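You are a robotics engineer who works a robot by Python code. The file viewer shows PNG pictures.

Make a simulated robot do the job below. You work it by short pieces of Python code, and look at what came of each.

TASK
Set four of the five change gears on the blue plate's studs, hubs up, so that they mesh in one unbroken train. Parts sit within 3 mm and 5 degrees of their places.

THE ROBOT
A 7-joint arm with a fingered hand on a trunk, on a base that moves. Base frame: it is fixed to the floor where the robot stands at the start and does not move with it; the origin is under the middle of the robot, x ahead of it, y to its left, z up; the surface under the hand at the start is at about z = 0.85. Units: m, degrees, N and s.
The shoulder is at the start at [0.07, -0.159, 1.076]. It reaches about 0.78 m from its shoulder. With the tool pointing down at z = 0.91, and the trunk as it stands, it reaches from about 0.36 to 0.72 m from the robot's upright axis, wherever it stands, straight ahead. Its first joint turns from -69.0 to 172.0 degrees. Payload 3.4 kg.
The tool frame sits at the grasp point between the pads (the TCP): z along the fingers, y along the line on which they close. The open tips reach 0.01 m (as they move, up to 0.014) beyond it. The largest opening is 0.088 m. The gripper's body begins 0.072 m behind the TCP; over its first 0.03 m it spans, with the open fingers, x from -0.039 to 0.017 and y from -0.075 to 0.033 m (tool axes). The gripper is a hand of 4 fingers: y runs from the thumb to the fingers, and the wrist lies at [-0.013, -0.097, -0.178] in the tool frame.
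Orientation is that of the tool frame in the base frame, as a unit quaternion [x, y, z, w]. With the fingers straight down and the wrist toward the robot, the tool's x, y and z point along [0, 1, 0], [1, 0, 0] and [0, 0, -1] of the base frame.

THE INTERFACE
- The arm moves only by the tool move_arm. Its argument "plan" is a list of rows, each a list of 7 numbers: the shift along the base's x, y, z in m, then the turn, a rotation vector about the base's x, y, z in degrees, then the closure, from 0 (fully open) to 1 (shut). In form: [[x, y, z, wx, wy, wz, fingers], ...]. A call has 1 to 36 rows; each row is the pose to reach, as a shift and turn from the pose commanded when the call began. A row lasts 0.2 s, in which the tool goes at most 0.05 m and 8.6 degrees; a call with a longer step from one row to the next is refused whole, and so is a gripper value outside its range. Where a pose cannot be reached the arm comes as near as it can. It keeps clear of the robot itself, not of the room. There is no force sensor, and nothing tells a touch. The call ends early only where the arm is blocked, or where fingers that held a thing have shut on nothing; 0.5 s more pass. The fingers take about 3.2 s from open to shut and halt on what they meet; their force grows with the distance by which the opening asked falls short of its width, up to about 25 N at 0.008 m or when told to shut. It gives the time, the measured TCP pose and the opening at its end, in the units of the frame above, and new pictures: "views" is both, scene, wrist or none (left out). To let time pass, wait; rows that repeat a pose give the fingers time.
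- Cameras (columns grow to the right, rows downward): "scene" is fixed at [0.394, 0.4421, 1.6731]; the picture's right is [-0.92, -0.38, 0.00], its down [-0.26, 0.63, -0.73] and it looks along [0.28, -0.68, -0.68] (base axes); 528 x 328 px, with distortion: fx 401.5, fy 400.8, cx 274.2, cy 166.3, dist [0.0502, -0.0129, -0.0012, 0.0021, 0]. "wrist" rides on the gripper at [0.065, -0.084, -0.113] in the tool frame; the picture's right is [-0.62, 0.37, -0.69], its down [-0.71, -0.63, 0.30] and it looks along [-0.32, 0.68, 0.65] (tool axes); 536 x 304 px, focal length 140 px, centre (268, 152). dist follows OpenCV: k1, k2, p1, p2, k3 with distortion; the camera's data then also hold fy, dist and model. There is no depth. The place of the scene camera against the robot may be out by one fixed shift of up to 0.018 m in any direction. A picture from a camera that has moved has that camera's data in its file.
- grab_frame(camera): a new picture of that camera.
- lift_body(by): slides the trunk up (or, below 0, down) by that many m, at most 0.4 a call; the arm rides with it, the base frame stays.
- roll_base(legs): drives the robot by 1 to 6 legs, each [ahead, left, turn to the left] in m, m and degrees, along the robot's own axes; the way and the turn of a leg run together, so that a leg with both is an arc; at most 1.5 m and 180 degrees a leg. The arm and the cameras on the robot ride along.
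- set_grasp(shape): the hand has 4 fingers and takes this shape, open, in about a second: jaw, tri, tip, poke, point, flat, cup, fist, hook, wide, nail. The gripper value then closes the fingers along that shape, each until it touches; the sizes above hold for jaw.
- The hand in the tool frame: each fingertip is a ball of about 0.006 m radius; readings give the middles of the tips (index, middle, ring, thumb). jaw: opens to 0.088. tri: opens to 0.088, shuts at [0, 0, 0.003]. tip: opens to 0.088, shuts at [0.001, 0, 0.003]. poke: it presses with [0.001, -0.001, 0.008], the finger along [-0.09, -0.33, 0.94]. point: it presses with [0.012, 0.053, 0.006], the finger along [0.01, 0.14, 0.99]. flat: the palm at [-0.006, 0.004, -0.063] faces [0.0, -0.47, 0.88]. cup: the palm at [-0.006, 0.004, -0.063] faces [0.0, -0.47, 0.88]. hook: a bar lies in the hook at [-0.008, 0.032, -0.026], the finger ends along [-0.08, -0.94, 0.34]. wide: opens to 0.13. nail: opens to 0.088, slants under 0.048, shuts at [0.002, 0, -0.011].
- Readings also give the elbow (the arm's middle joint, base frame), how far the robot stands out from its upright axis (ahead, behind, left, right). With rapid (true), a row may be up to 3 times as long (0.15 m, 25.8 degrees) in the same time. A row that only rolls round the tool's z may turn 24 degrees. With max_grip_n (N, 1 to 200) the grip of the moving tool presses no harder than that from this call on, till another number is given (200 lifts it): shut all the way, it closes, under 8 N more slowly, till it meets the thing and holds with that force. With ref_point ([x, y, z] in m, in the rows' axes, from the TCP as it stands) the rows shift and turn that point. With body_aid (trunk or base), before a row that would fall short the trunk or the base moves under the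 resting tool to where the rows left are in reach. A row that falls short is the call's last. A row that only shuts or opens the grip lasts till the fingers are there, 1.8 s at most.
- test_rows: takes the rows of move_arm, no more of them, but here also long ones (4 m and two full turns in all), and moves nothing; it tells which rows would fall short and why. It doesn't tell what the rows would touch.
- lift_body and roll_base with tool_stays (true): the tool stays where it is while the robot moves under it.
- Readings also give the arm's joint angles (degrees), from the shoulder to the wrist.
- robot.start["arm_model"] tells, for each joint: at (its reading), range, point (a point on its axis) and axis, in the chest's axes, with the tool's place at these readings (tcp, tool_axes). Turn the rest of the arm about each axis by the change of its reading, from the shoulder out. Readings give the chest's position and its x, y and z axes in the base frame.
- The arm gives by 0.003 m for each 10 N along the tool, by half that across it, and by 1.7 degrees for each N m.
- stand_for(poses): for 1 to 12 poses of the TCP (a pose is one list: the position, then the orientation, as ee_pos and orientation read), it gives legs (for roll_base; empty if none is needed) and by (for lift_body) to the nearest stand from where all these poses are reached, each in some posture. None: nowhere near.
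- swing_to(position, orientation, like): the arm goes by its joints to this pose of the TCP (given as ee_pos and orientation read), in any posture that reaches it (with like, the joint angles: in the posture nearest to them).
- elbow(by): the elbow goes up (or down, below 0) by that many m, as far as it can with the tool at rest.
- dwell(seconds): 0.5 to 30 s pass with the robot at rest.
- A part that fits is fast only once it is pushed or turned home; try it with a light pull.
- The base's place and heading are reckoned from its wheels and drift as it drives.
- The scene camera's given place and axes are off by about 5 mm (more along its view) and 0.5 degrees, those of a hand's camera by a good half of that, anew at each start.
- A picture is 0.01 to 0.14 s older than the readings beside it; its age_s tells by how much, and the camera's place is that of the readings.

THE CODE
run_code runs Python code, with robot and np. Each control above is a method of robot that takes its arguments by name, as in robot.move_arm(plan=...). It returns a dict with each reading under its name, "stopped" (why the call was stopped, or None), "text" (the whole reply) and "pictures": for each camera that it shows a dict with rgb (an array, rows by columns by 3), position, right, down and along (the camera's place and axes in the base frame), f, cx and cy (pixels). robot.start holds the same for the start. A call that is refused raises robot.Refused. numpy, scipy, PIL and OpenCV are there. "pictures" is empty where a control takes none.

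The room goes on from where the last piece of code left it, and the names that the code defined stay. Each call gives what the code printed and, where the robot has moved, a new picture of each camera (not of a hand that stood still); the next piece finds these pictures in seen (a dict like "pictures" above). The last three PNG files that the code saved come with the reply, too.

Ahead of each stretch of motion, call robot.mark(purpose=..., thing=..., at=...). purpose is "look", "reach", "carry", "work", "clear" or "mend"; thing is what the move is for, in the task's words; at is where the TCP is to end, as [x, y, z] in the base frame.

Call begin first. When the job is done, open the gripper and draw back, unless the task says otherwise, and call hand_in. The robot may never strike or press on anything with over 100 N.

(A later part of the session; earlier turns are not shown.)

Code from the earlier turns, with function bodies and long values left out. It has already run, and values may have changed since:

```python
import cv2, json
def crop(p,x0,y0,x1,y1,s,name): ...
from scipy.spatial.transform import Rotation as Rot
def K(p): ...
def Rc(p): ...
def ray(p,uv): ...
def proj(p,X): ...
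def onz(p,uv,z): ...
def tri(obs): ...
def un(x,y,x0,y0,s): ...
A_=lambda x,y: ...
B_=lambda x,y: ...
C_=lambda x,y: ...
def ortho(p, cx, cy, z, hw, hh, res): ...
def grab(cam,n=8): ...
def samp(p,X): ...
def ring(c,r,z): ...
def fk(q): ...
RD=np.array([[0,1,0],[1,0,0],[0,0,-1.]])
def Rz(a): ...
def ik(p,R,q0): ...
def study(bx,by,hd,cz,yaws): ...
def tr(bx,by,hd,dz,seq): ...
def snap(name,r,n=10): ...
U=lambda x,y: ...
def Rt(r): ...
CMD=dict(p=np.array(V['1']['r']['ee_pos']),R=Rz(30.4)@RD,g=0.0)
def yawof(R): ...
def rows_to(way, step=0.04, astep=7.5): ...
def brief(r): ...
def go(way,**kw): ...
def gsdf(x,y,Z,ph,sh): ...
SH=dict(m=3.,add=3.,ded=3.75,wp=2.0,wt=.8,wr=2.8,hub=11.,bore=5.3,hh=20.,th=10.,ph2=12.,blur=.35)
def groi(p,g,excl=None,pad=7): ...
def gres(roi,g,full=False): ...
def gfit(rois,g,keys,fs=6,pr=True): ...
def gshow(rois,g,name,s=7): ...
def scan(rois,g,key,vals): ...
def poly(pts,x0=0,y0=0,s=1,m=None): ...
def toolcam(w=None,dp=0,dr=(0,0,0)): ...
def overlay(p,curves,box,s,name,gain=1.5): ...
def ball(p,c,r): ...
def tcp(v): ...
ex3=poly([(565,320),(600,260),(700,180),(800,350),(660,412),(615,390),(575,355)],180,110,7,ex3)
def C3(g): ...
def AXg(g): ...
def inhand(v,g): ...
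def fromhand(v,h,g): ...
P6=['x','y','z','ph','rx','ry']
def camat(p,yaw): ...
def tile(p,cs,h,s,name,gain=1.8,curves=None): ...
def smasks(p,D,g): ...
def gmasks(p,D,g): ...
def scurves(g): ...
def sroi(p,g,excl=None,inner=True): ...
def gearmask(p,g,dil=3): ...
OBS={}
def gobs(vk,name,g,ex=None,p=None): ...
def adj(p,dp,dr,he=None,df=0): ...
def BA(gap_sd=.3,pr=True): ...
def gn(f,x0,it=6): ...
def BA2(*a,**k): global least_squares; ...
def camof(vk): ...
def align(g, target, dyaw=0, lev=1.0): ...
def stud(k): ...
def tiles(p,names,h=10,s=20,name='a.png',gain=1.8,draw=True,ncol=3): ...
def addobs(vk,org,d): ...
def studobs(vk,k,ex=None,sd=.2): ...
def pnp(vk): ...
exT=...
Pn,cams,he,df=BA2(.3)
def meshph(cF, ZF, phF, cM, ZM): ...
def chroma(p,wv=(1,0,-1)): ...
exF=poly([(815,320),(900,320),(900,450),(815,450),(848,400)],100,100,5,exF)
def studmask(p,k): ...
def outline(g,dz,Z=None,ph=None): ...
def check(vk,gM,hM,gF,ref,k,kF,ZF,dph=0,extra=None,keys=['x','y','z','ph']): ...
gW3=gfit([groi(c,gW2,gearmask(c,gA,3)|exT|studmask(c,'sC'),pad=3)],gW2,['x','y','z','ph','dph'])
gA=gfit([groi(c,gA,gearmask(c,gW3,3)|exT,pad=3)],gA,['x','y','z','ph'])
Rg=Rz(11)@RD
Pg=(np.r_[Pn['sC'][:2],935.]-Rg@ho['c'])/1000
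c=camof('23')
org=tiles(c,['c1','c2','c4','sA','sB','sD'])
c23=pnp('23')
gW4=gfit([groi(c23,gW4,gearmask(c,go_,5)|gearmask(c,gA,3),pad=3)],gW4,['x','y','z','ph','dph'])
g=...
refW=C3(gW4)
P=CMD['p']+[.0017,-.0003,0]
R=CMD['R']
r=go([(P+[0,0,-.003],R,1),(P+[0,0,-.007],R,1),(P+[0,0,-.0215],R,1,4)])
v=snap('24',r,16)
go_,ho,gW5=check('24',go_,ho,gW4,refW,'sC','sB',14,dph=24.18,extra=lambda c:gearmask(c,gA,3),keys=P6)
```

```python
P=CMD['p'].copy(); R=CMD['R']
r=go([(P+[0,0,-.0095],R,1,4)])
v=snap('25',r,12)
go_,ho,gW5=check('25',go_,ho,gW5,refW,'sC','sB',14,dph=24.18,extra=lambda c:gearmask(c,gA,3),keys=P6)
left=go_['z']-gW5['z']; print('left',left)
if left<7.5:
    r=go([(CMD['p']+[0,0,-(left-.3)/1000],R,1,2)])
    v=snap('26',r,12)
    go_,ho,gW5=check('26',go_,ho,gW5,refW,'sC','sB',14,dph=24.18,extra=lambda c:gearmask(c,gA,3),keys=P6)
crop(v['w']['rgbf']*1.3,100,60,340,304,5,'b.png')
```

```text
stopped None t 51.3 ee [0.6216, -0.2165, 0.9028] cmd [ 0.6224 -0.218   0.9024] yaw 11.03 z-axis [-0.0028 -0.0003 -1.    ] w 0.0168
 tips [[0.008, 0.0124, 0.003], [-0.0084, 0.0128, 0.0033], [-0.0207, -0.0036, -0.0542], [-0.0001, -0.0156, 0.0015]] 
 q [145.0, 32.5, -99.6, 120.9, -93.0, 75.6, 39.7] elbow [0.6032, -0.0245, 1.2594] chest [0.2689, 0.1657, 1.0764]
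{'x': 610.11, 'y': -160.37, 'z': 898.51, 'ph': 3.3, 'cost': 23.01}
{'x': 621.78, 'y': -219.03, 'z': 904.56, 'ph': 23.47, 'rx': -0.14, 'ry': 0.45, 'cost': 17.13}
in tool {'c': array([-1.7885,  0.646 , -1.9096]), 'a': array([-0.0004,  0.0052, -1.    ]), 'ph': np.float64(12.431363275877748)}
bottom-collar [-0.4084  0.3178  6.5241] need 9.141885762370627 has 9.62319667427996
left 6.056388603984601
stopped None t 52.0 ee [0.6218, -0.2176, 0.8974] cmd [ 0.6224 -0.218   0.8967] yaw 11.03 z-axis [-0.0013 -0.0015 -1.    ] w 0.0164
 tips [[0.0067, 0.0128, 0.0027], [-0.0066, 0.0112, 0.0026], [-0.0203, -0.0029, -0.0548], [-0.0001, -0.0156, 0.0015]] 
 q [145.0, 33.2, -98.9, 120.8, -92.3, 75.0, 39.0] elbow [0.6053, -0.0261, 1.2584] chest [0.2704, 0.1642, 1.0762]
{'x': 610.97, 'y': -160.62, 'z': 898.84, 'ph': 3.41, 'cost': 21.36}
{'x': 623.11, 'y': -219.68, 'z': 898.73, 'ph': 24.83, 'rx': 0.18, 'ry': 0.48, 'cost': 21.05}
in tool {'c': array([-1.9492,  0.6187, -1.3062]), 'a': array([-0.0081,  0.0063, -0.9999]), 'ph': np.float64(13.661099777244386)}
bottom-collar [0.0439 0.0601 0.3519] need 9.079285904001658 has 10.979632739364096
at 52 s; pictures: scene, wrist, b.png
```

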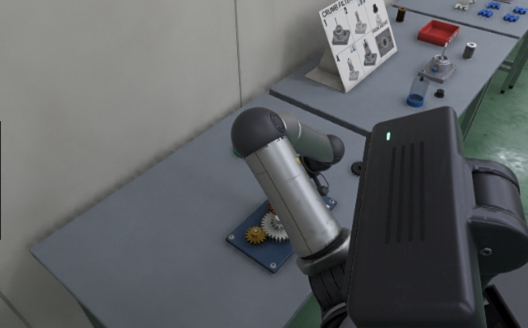

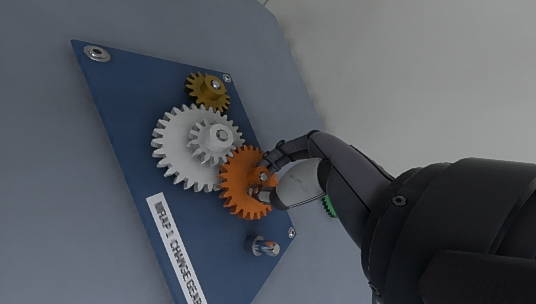

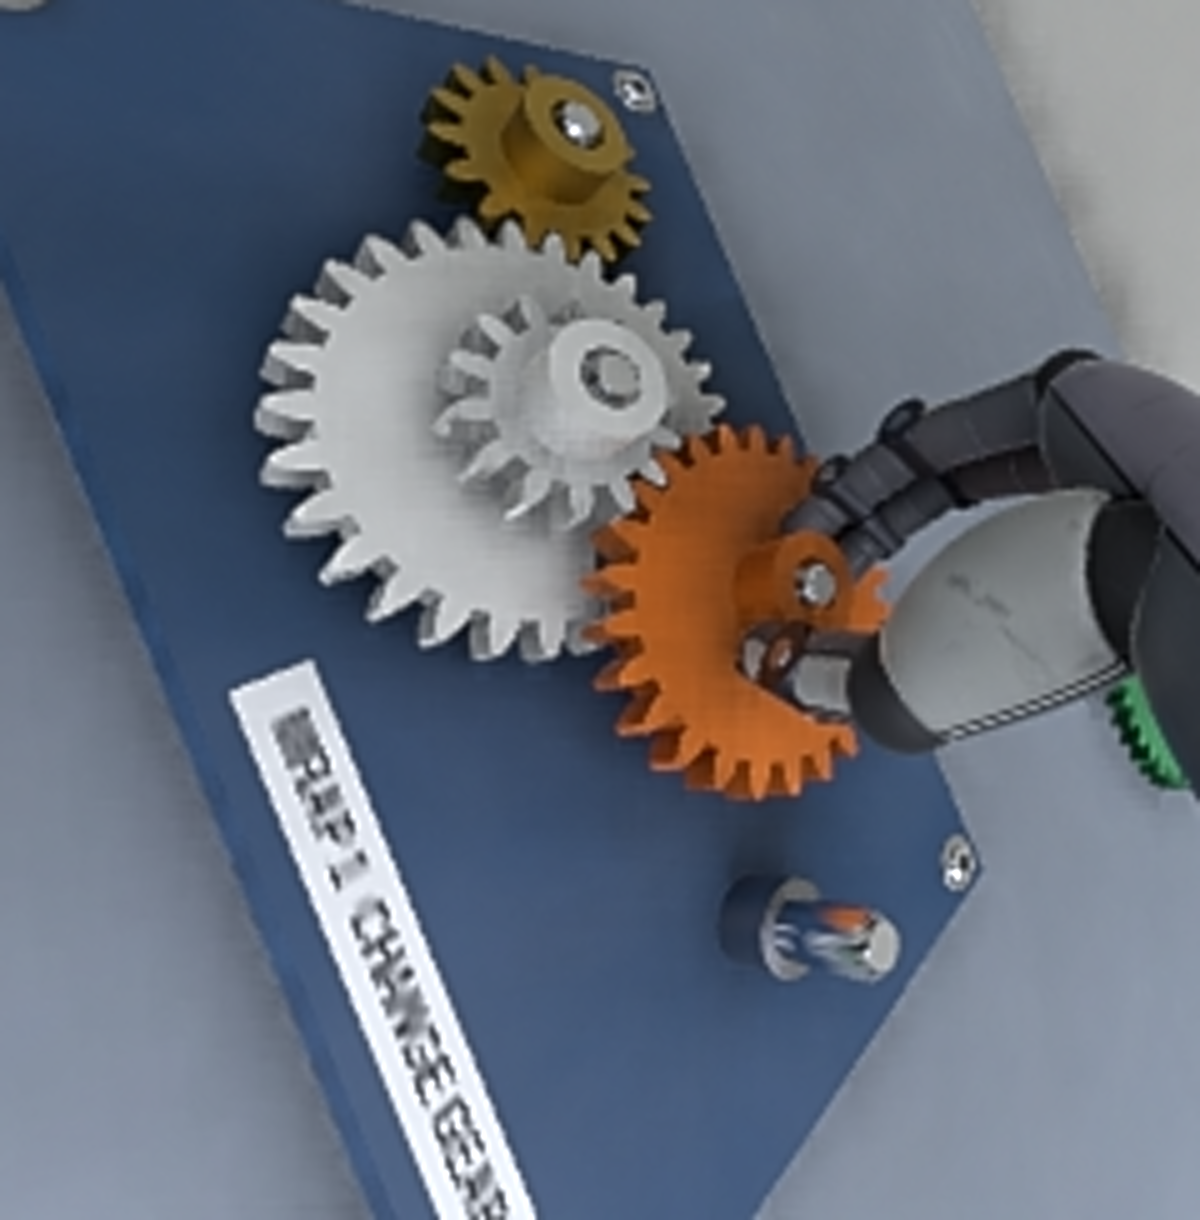

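```python
P=CMD['p'].copy(); R=CMD['R']
robot.mark(purpose='clear',thing='orange change gear',at=[0.620,-0.222,0.94])
r=go([(P,R,.55),(P+[0,0,.018],R,.5),(P+[-.002,-.004,.043],9,.45)])
v=snap('27',r,16); crop(v['w']['rgbf']*1.3,100,60,340,304,5,'b.png'); c=camof('27')
gC=dict(go_,rx=0,ry=0); gW6=gfit([groi(c,gW5,gearmask(c,gA,3)|exT|gearmask(c,gC,3),pad=3)],gW5,['x','y','z','ph','dph'])
gC=gfit([groi(c,gC,(gearmask(c,gW6,3)&(1-gearmask(c,gC,1)))|cv2.dilate(exT,np.ones((5,5),np.uint8)),pad=3)],gC,['x','y','z','ph']); dz=gC['z']-gW6['z']; print('dz',dz)
need=meshph(Pn['sC'],26,gC['ph'],Pn['sD'],20); print('black needs turn',(need-6.6)%18)
if abs(dz)<2.5:
    robot.mark(purpose='reach',thing='black change gear',at=[0.469,-0.458,0.871])
    r=go([((.595,-.262,.95),5,.45,2),((.492,-.422,.935),-12,.45,5),((.4695,-.458,.91),-15,.45,3)])
    v=snap('28',r,20); crop(v['w']['rgbf']*1.8,180,110,340,250,7,'a.png')
    c=camof('28'); gk=dict(SH,x=468.4,y=-458.7,z=872,ph=6.4,Z=20,rx=0,ry=0)
    ro=[groi(c,gk,cv2.dilate(exT,np.ones((5,5),np.uint8)))]
    gfit(ro,gk,['x','y','z','ph']); gk=gfit(ro,gk,['x','y','z','ph','wp','wt','wr']); hk=inhand(v,gk); print(tcp(v)[0])
```

```text
stopped None t 54.0 ee [0.6188, -0.221, 0.9392] cmd [ 0.6204 -0.222   0.9397] yaw 8.92 z-axis [-0.003   0.0026 -1.    ] w 0.0469
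 tips [[0.0076, 0.0297, 0.004], [-0.0078, 0.0308, 0.0024], [-0.0205, -0.0062, -0.0469], [0.0005, -0.0297, 0.0029]] 
 q [144.5, 28.7, -104.2, 120.2, -95.9, 79.1, 45.6] elbow [0.6028, -0.0071, 1.2695] chest [0.2706, 0.1645, 1.0762]
{'x': 609.62, 'y': -159.81, 'z': 899.74, 'ph': 3.22, 'dph': 24.11, 'cost': 26.05}
{'x': 621.44, 'y': -218.65, 'z': 899.32, 'ph': 24.89, 'cost': 23.42}
dz -0.42054338394802926
black needs turn 8.643017915422428
stopped None t 56.5 ee [0.469, -0.4552, 0.9061] cmd [ 0.4695 -0.458   0.91  ] yaw -14.79 z-axis [-0.0009  0.0044 -1.    ] w 0.0469
 tips [[0.0076, 0.0297, 0.004], [-0.0078, 0.0308, 0.0024], [-0.0205, -0.0062, -0.0469], [0.0005, -0.0297, 0.0029]] 
 q [138.8, 90.4, -141.4, 67.3, -53.5, 105.3, 73.3] elbow [0.5247, -0.1924, 1.0776] chest [0.2701, 0.164, 1.0762]
{'x': 468.47, 'y': -460.74, 'z': 868.78, 'ph': 6.45, 'cost': 10.02}
{'x': 468.09, 'y': -460.2, 'z': 869.72, 'ph': 6.41, 'wp': 2.06, 'wt': 0.57, 'wr': 2.6, 'cost': 9.44}
in tool {'c': array([-5.54  ,  0.9221, 37.3454]), 'a': array([ 0.004 , -0.0008, -1.    ]), 'ph': np.float64(21.23364813754131)}
[ 0.4686 -0.4548  0.9071]
at 57 s; pictures: scene, wrist, b.png, a.png
```

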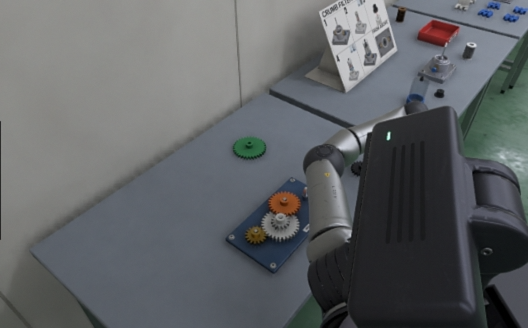

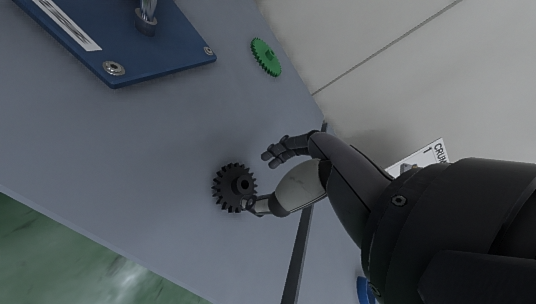

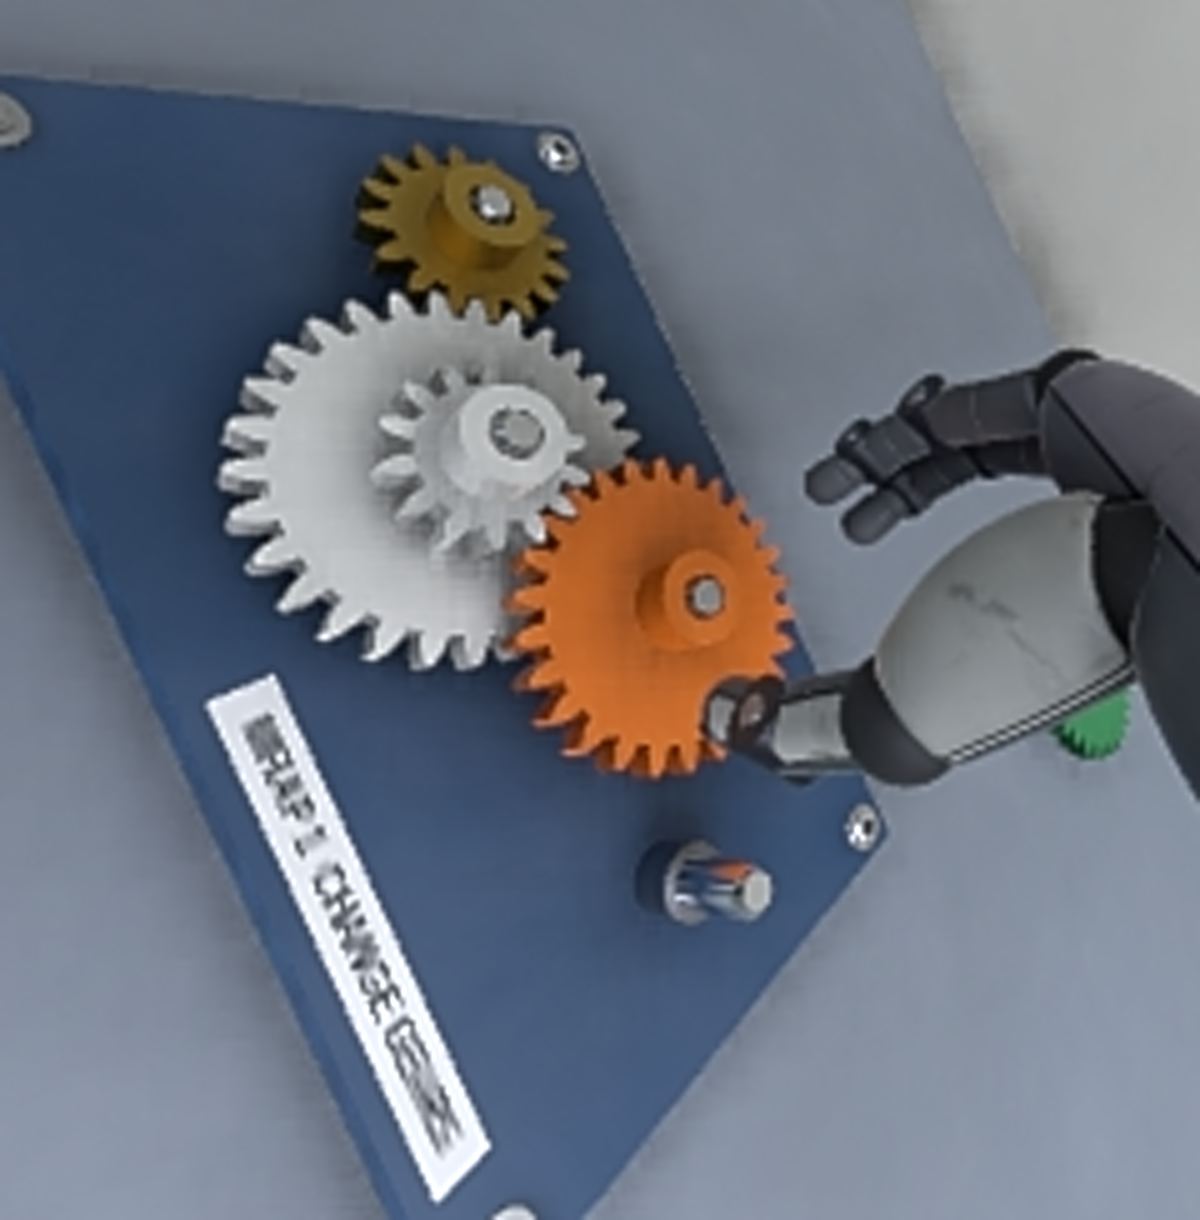

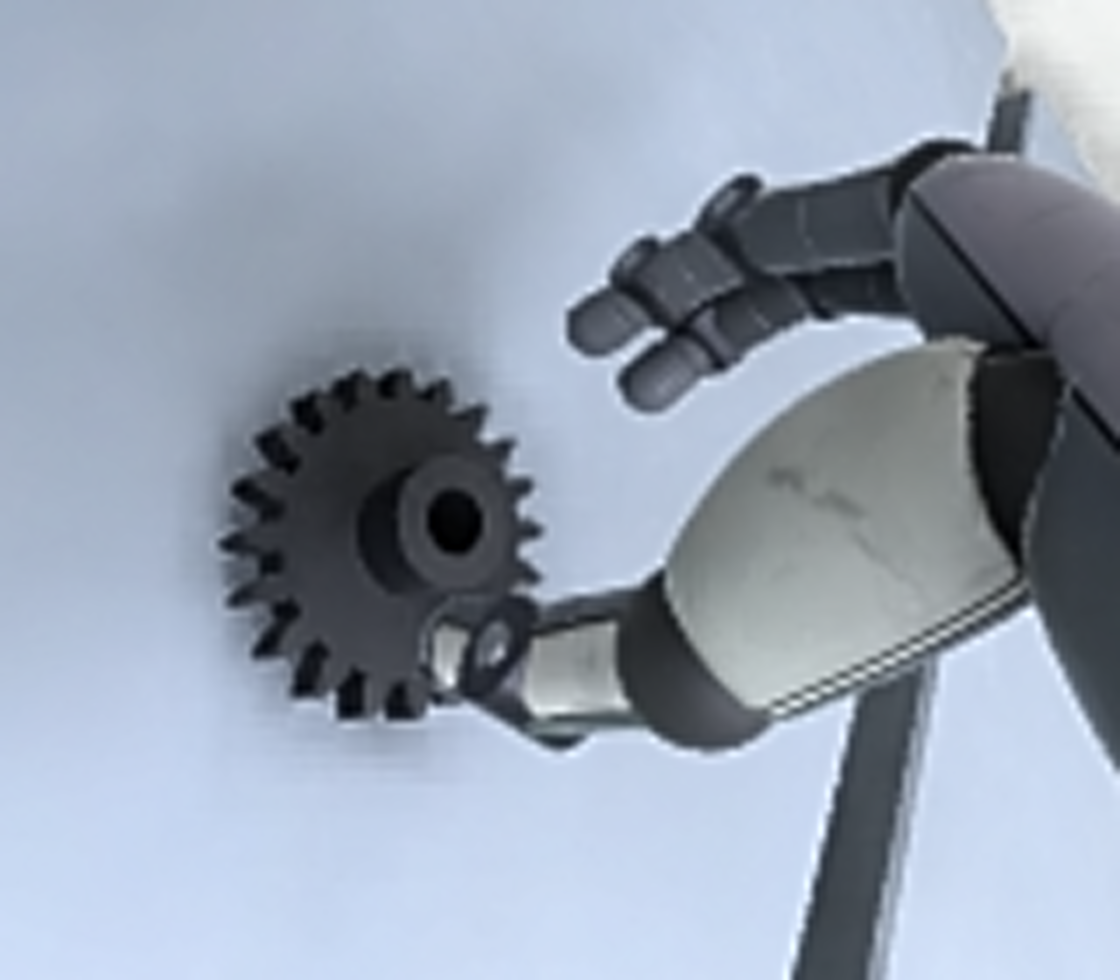

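```python
P=np.array([.4684,-.4606,.8745])
r=go([(P+[0,0,.014],-15,.5,2),(P,-15,.55,2)])
v=snap('29',r,16); c=camof('29'); print(tcp(v)[0])
gk=gfit([groi(c,gk,exT|exF|ex3)],dict(gk,z=871),['x','y','z','ph']); hk=inhand(v,gk)
crop(v['w']['rgbf']*1.8,180,110,340,250,7,'a.png')
```

```text
stopped None t 58.5 ee [0.4683, -0.4591, 0.8746] cmd [ 0.4684 -0.4606  0.8745] yaw -14.86 z-axis [ 0.002  0.004 -1.   ] w 0.0394
 tips [[0.007, 0.025, 0.0027], [-0.0074, 0.0261, 0.0023], [-0.0208, -0.0057, -0.0457], [0.0001, -0.0255, 0.0015]] 
 q [140.6, 91.7, -138.3, 65.6, -55.1, 100.7, 71.0] elbow [0.5228, -0.1937, 1.0693] chest [0.2701, 0.1639, 1.0762]
[ 0.4689 -0.4587  0.8758]
{'x': 468.34, 'y': -460.52, 'z': 870.96, 'ph': 6.46, 'cost': 6.99}
in tool {'c': array([-1.928 , -0.0228,  4.8097]), 'a': array([ 0.0025,  0.0002, -1.    ]), 'ph': np.float64(21.29630663215434)}
at 59 s; pictures: scene, wrist, a.png
```

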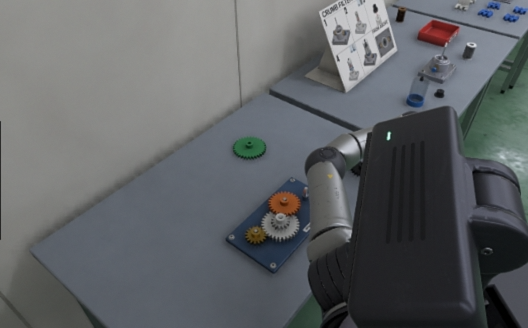

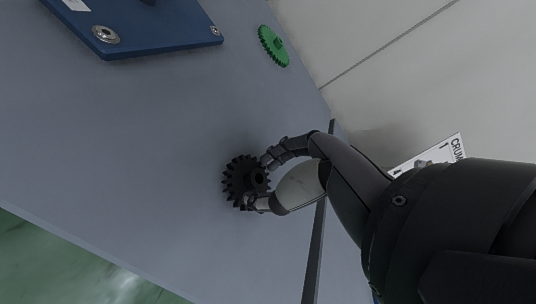

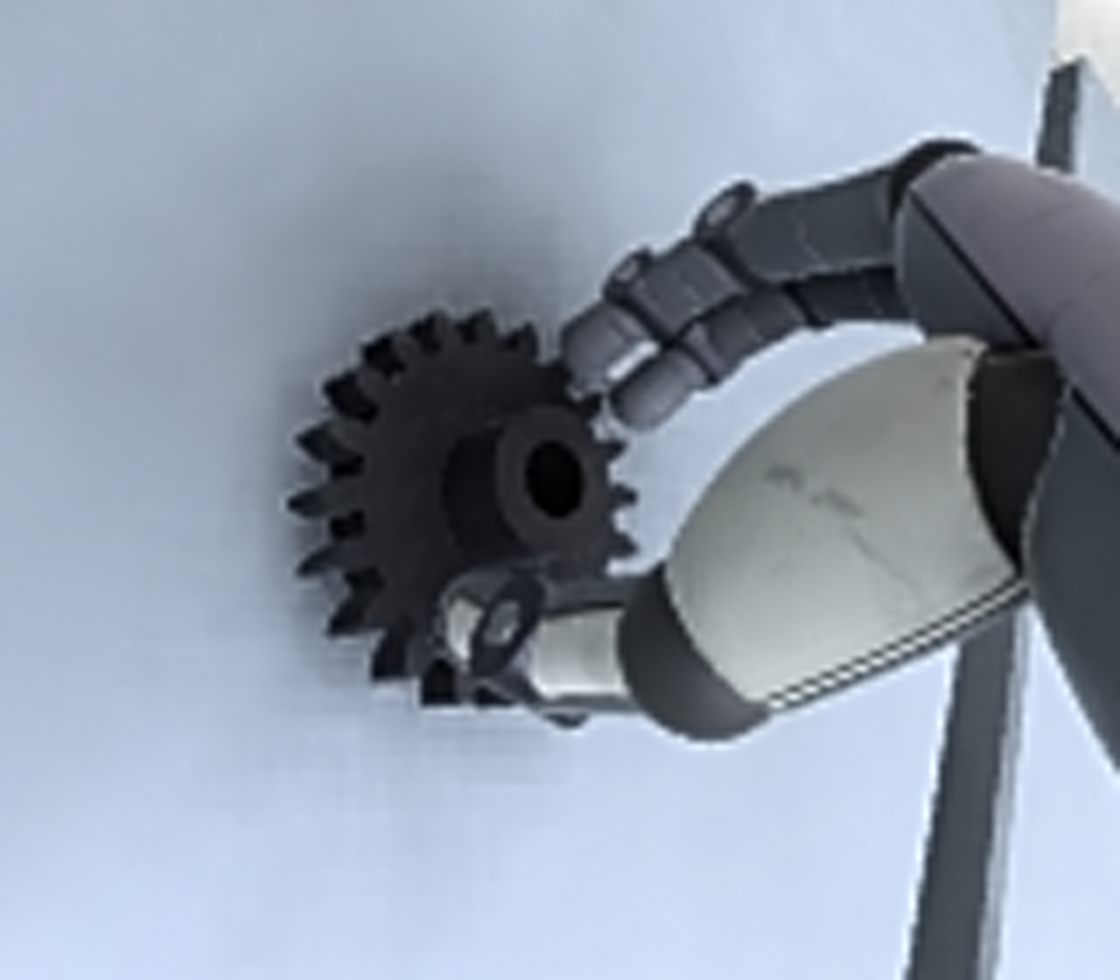

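```python
P=CMD['p']+[0,-.0003,-.0046]
r=go([(P,-15,.57),(P,-15,.6),(P,-15,1.0),(P,-15,1.0)],max_grip_n=13)
v=snap('30',r,16); c=camof('30'); print(tcp(v)[0])
gk=gfit([groi(c,gk,exF)],gk,P6); hk=inhand(v,gk)
print([(need-hk['ph'])%18+18*i for i in range(-1,2)])
crop(v['w']['rgbf']*1.8,180,110,340,250,7,'a.png')
```

```text
stopped None t 61.0 ee [0.4675, -0.4589, 0.8717] cmd [ 0.4684 -0.4609  0.8699] yaw -14.79 z-axis [ 0.0019  0.004  -1.    ] w 0.0159
 tips [[0.0075, 0.0136, 0.0036], [-0.0078, 0.013, 0.0036], [-0.0213, -0.0057, -0.0527], [0.0, -0.0161, 0.0019]] 
 q [140.9, 91.8, -137.8, 65.6, -55.4, 100.2, 70.6] elbow [0.5198, -0.1933, 1.0689] chest [0.27, 0.1638, 1.0762]
[ 0.4685 -0.459   0.8706]
{'x': 469.32, 'y': -461.58, 'z': 870.55, 'ph': 5.43, 'rx': -0.21, 'ry': -0.69, 'cost': 7.71}
in tool {'c': array([-2.2451,  1.4247,  0.0256]), 'a': array([ 0.0029, -0.0136, -0.9999]), 'ph': np.float64(20.270266225957332)}
[np.float64(-5.027248310534905), np.float64(12.972751689465095), np.float64(30.972751689465095)]
at 61 s; pictures: scene, wrist, a.png
```

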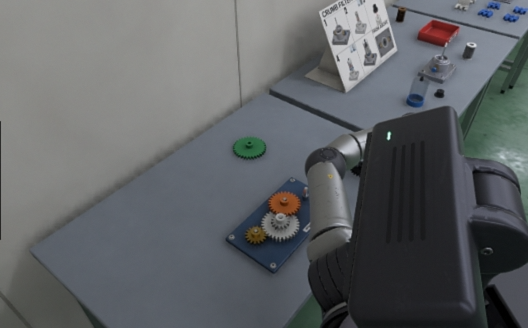

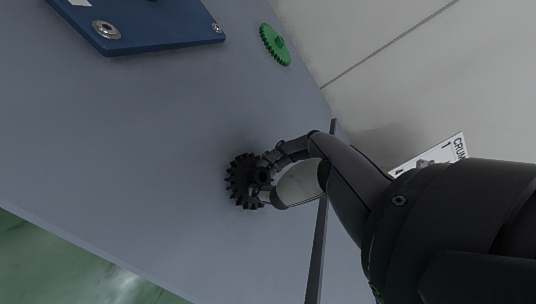

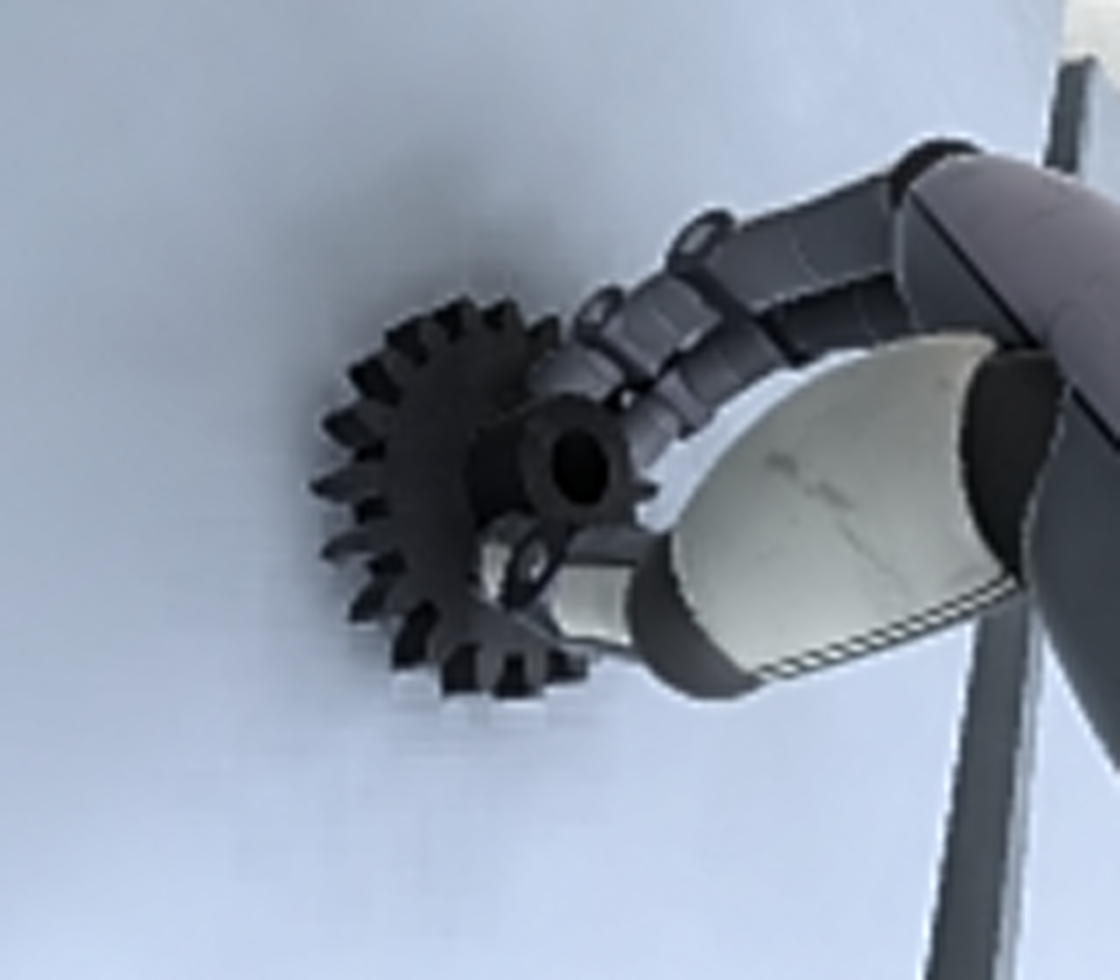

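```python
robot.mark(purpose='carry',thing='black change gear',at=[0.583,-0.275,0.899])
P=CMD['p'].copy(); Rg=Rz(-5.3)@RD; Pg=(np.r_[Pn['sD'][:2],935.5]-Rg@np.array([-1.8,.9,-.7]))/1000+[.0008,-.0005,0]
r=go([(P+[0,0,.008],-15,1),(P+[.002,.004,.035],-15,1),((.492,-.422,.942),-13,1,2),(Pg+[-.021,-.034,.014],-7,1,4),(Pg+[-.004,-.007,.004],-5.3,1),(Pg,-5.3,1)])
v=snap('31',r,24); crop(v['w']['rgbf']*1.5,100,40,340,284,5,'b.png'); print(tcp(v)[0]-CMD['p'])
c=camof('31'); g=fromhand(v,hk,gk); gk=gfit([groi(c,g,exF|(gearmask(c,gC,3)&(1-cv2.erode(gearmask(c,g,1),np.ones((3,3),np.uint8)))),pad=3)],g,P6); hk=inhand(v,gk)
org=tiles(c,['c3','c1','c4','sA','sB','sC'])
```

```text
stopped None t 63.5 ee [0.5845, -0.274, 0.9342] cmd [ 0.5832 -0.2751  0.9348] yaw -5.35 z-axis [-0.0001 -0.0028 -1.    ] w 0.0165
 tips [[0.0082, 0.0139, 0.003], [-0.0078, 0.013, 0.0036], [-0.0213, -0.0043, -0.0549], [-0.0007, -0.015, 0.0019]] 
 q [123.9, 42.5, -107.3, 116.5, -79.2, 95.5, 52.5] elbow [0.6443, -0.0397, 1.1871] chest [0.2705, 0.1644, 1.0762]
[ 0.0005  0.0015 -0.0007]
{'x': 585.52, 'y': -275.49, 'z': 934.35, 'ph': 14.25, 'rx': -1.5, 'ry': 1.06, 'cost': 11.15}
in tool {'c': array([-1.7765,  1.9499, -0.2285]), 'a': array([ 0.0212,  0.0156, -0.9997]), 'ph': np.float64(19.593756810348193)}
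{'c3': [210.0, 203.0], 'c1': [614.0, 205.0], 'c4': [1018.0, 207.0], 'sA': [205.0, 619.0], 'sB': [618.0, 601.0], 'sC': [1006.0, 614.0]}
at 64 s; pictures: scene, wrist, b.png, a.png
```

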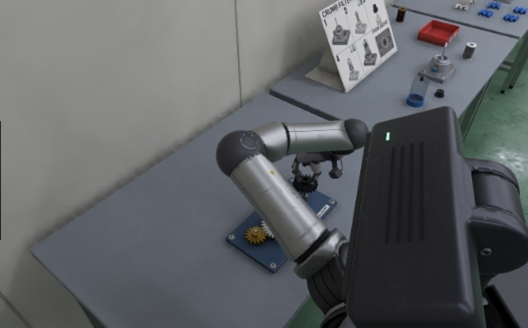

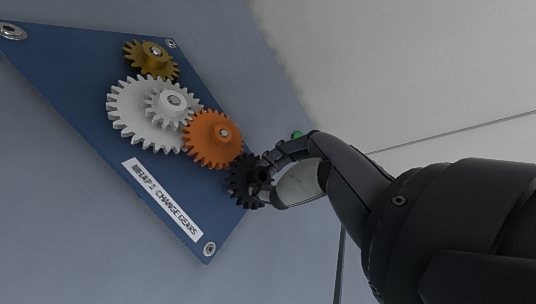

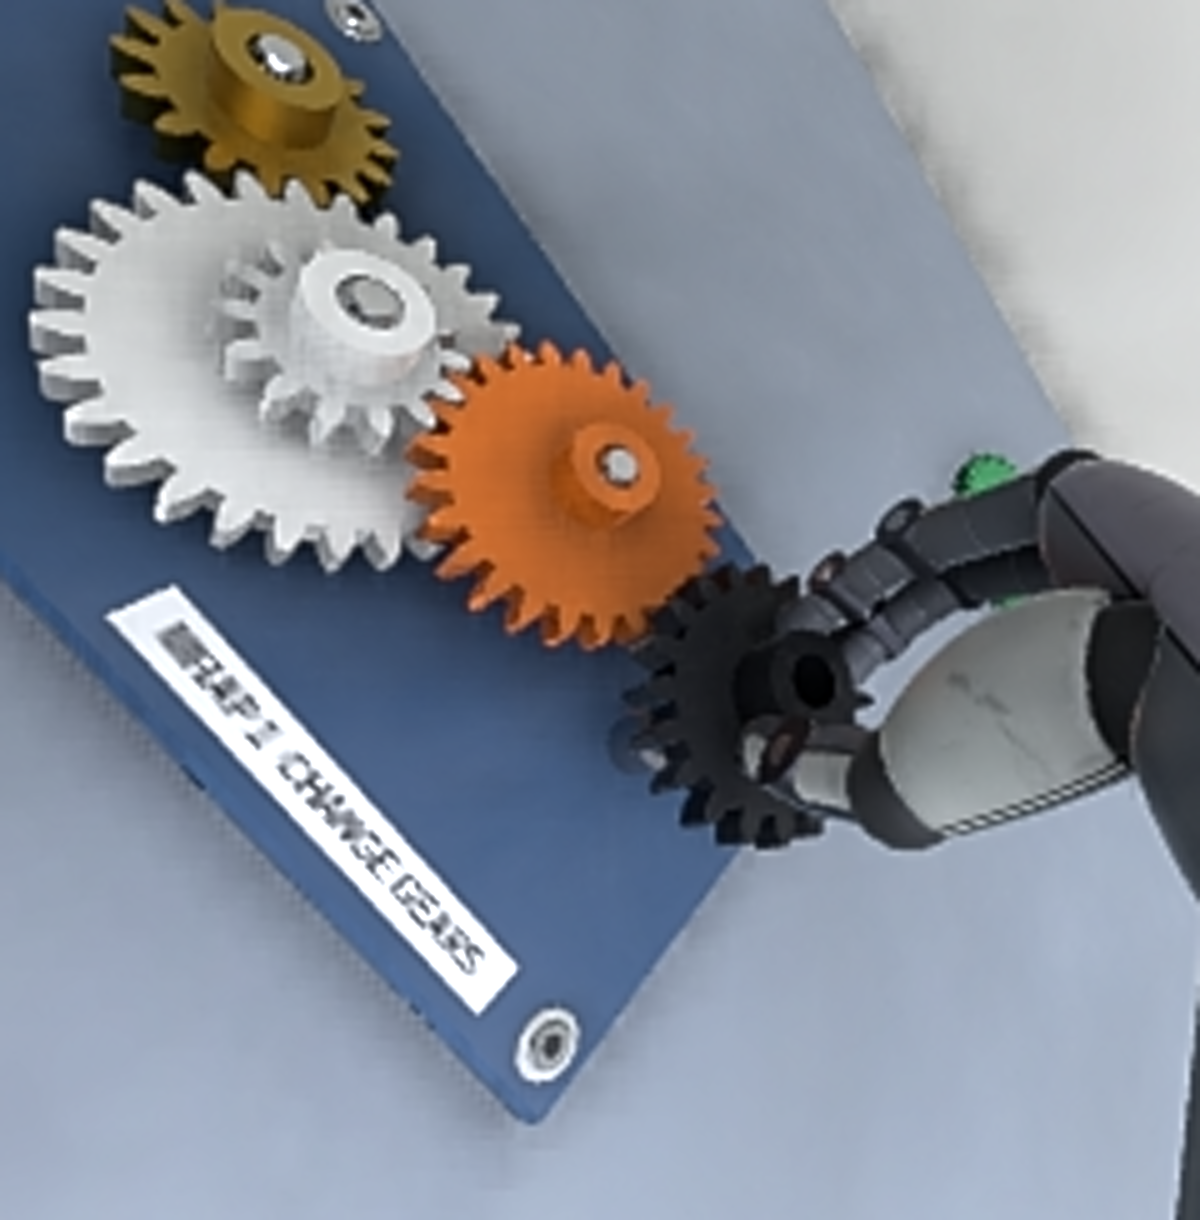

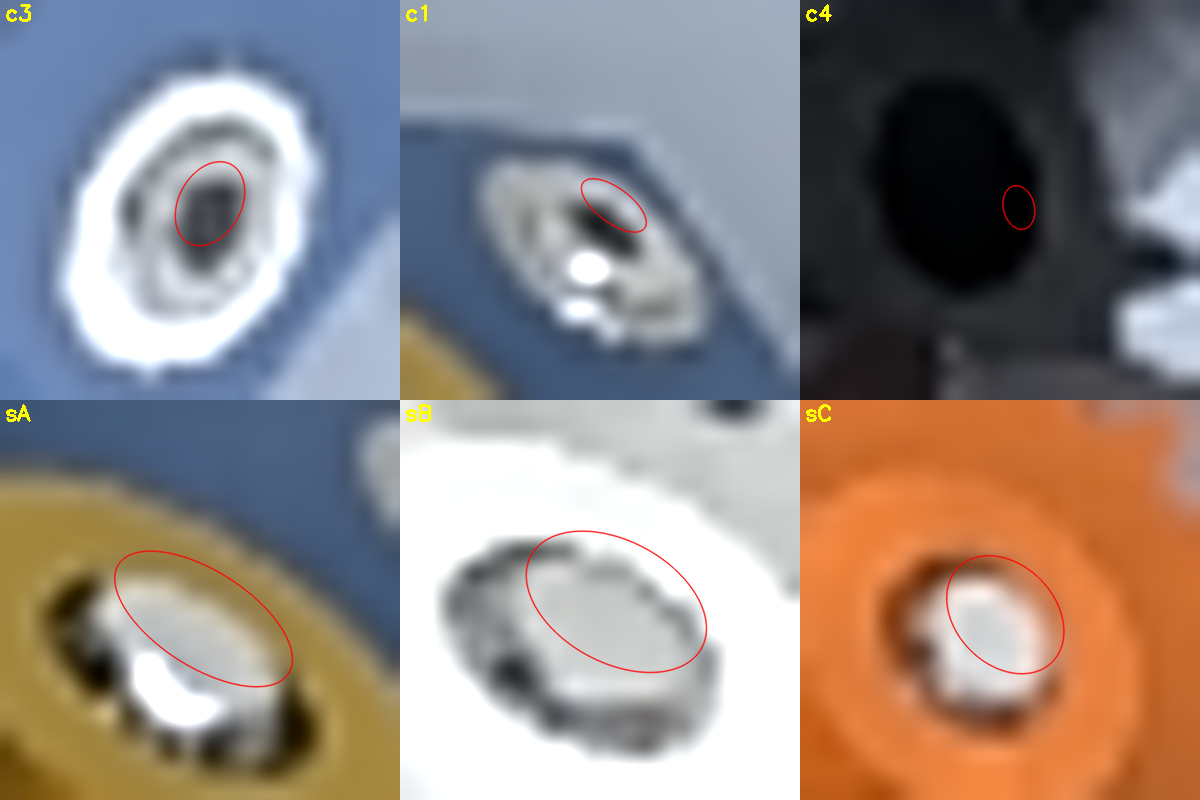

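```python
addobs('31',org,{'c3':(208,222,.6),'c1':(606,229,.25),'sA':(190,642,.35),'sB':(600,627,.35),'sC':(990,633,.2)})
def ring_ex(c,f,g): return gearmask(c,f,3)&(1-cv2.erode(gearmask(c,g,1),np.ones((3,3),np.uint8)))
gW7=gfit([groi(c,gW6,gearmask(c,gC,5)|gearmask(c,gA,3),pad=3)],gW6,['x','y','z','ph']); OBS['31','gB']=(proj(c,(C3(gW7)-[0,0,26])/1000),.25)
gC=gfit([groi(c,gC,ring_ex(c,gW7,gC)|gearmask(c,gk,5),pad=3)],gC,['x','y','z','ph']); OBS['31','gC']=(proj(c,(C3(gC)-[0,0,14])/1000),.2)
c31=pnp('31')
gC=gfit([groi(c31,gC,ring_ex(c,gW7,gC)|gearmask(c,gk,5),pad=3)],gC,['x','y','z','ph']); print(C3(gC)-Pn['sC'])
ex=exF|ring_ex(c31,gC,gk)|(studmask(c31,'sD')&(1-cv2.erode(gearmask(c,gk,1),np.ones((3,3),np.uint8))))|poly([(735,860),(760,835),(840,800),(840,870)],100,40,5)
for keys,g0 in((P6,gk),(P6+['wp','wt','wr'],gk),(['x','y','z','ph'],dict(gk,rx=0,ry=0)),(P6,dict(gk,wp=2.2,wt=.8,wr=2.8))):
    ro=[groi(c31,gk,ex,pad=3)]; g=gfit(ro,g0,keys,fs=3); print('   bottom-stud',C3(g)-24*AXg(g)-Pn['sD'])
print('need',meshph(Pn['sC'],26,gC['ph'],Pn['sD'],20))
overlay(c31,[outline(g,14),outline(gC,14)]+scurves(stud('sD'))[3:],(205,135,285,220),12,'b.png',2.5)
gshow(ro,g,'a.png',10)
```

```text
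{'x': 608.79, 'y': -160.38, 'z': 898.88, 'ph': 3.2, 'cost': 23.2}
{'x': 620.52, 'y': -219.17, 'z': 898.84, 'ph': 24.84, 'cost': 19.71}
pnp [ 0.74    0.0418  1.027   0.0426 -0.0855  0.0195] {'c3': [-0.67, 0.03], 'c1': [-0.2, -0.13], 'sA': [0.03, 0.1], 'sB': [0.07, -0.09], 'sC': [0.05, -0.01], 'gB': [0.18, -0.06], 'gC': [0.05, 0.05]}
{'x': 621.43, 'y': -218.97, 'z': 900.14, 'ph': 24.83, 'cost': 18.76}
[-0.5299  0.1485 -1.4565]
{'x': 586.3, 'y': -275.2, 'z': 935.68, 'ph': 14.28, 'rx': -1.47, 'ry': 1.02, 'cost': 5.21}
   bottom-stud [ 2.6948  0.6166 10.1015]
{'x': 586.32, 'y': -275.26, 'z': 935.65, 'ph': 14.3, 'rx': -1.43, 'ry': 1.01, 'wp': 2.19, 'wt': 0.51, 'wr': 2.5, 'cost': 5.18}
   bottom-stud [ 2.7178  0.5724 10.0724]
{'x': 586.58, 'y': -276.07, 'z': 934.73, 'ph': 15.12, 'cost': 5.68}
   bottom-stud [3.4092 0.3632 9.1374]
{'x': 586.74, 'y': -275.5, 'z': 935.03, 'ph': 14.36, 'rx': -1.42, 'ry': 1.26, 'cost': 5.29}
   bottom-stud [3.0389 0.3337 9.4489]
need 15.326956221526643
at 64 s; pictures: b.png, a.png
```

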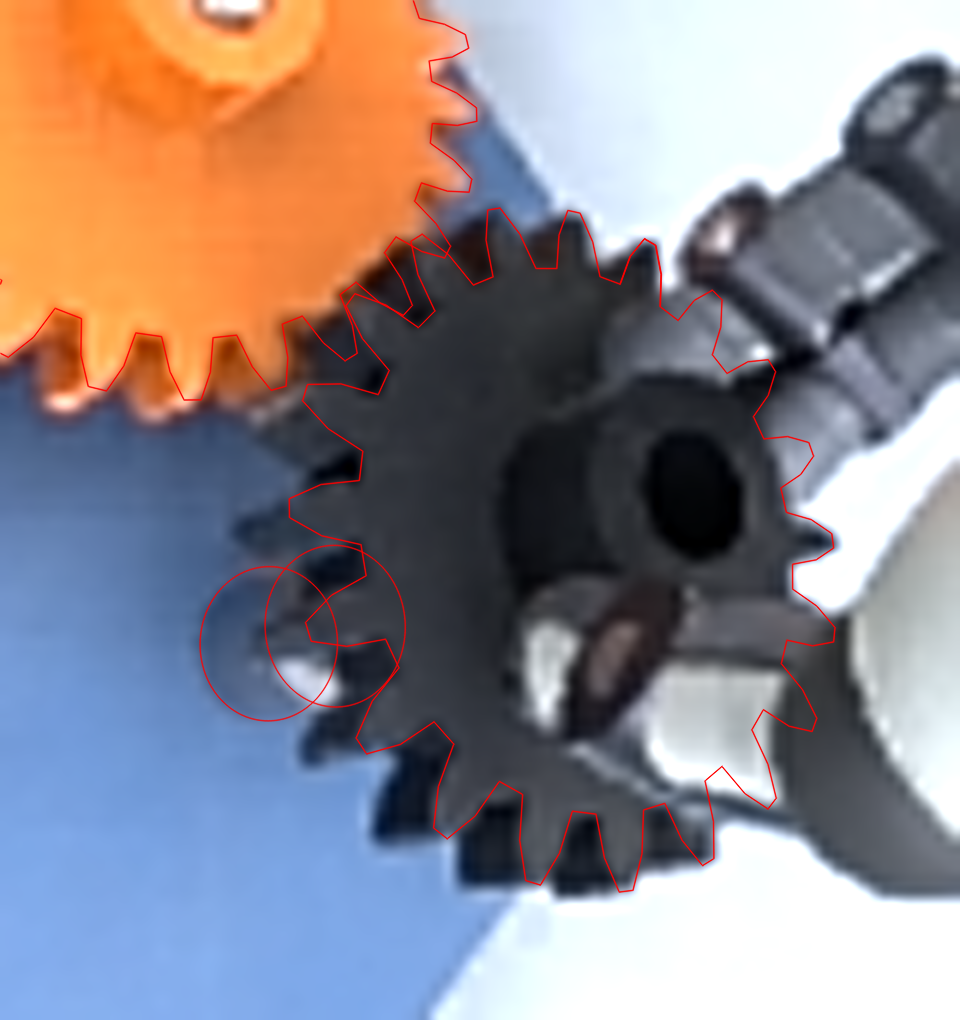

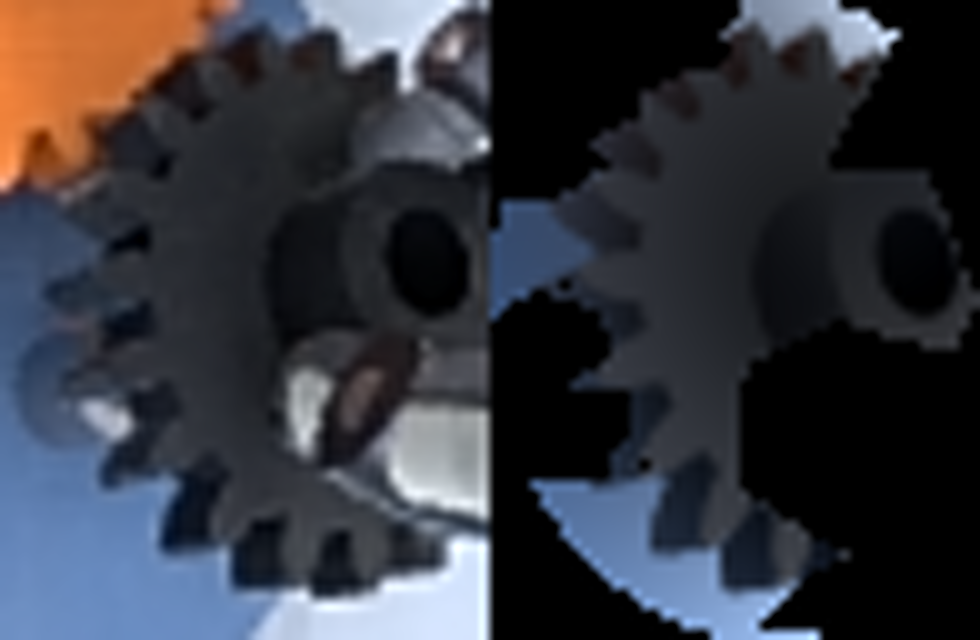

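```python
refC=C3(gC)
D=Rz(.7)@Rot.from_rotvec(np.radians([.7,-.5,0])).as_matrix(); arm=np.array([0,0,.024])
P=CMD['p']+[-.0021,-.0004,0]+D@arm-arm; R=D@CMD['R']
r=go([(P+[0,0,-.002],R,1),(P+[0,0,-.007],R,1,2),(P+[0,0,-.019],R,1,4)])
v=snap('32',r,20); crop(v['w']['rgbf']*1.5,100,40,340,284,5,'b.png'); print(tcp(v)[0]-CMD['p'])
gk,hk,gC2=check('32',gk,hk,gC,refC,'sD','sC',26,extra=lambda c:ring_ex(c,gW7,gC),keys=P6)
```

```text
stopped None t 65.4 ee [0.581, -0.2747, 0.9169] cmd [ 0.5809 -0.2758  0.9158] yaw -4.46 z-axis [ 0.0062  0.0139 -0.9999] w 0.0165
 tips [[0.0082, 0.0139, 0.003], [-0.0078, 0.013, 0.0036], [-0.0213, -0.0043, -0.0549], [-0.0007, -0.015, 0.0019]] 
 q [124.5, 45.1, -105.1, 115.7, -78.5, 94.8, 50.4] elbow [0.6448, -0.051, 1.1817] chest [0.2706, 0.1644, 1.0762]
[0.0006 0.0008 0.0008]
{'x': 621.92, 'y': -219.18, 'z': 898.73, 'ph': 24.82, 'cost': 21.56}
{'x': 582.92, 'y': -276.92, 'z': 917.1, 'ph': 15.33, 'rx': 0.14, 'ry': 0.06, 'cost': 6.66}
in tool {'c': array([-1.8283,  1.5217, -0.5159]), 'a': array([ 0.0109,  0.0062, -0.9999]), 'ph': np.float64(19.913319694723825)}
bottom-collar [-0.7703 -0.2214 19.1153] need 15.328759984576834 has 15.326657331688217
at 65 s; pictures: scene, wrist, b.png
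```

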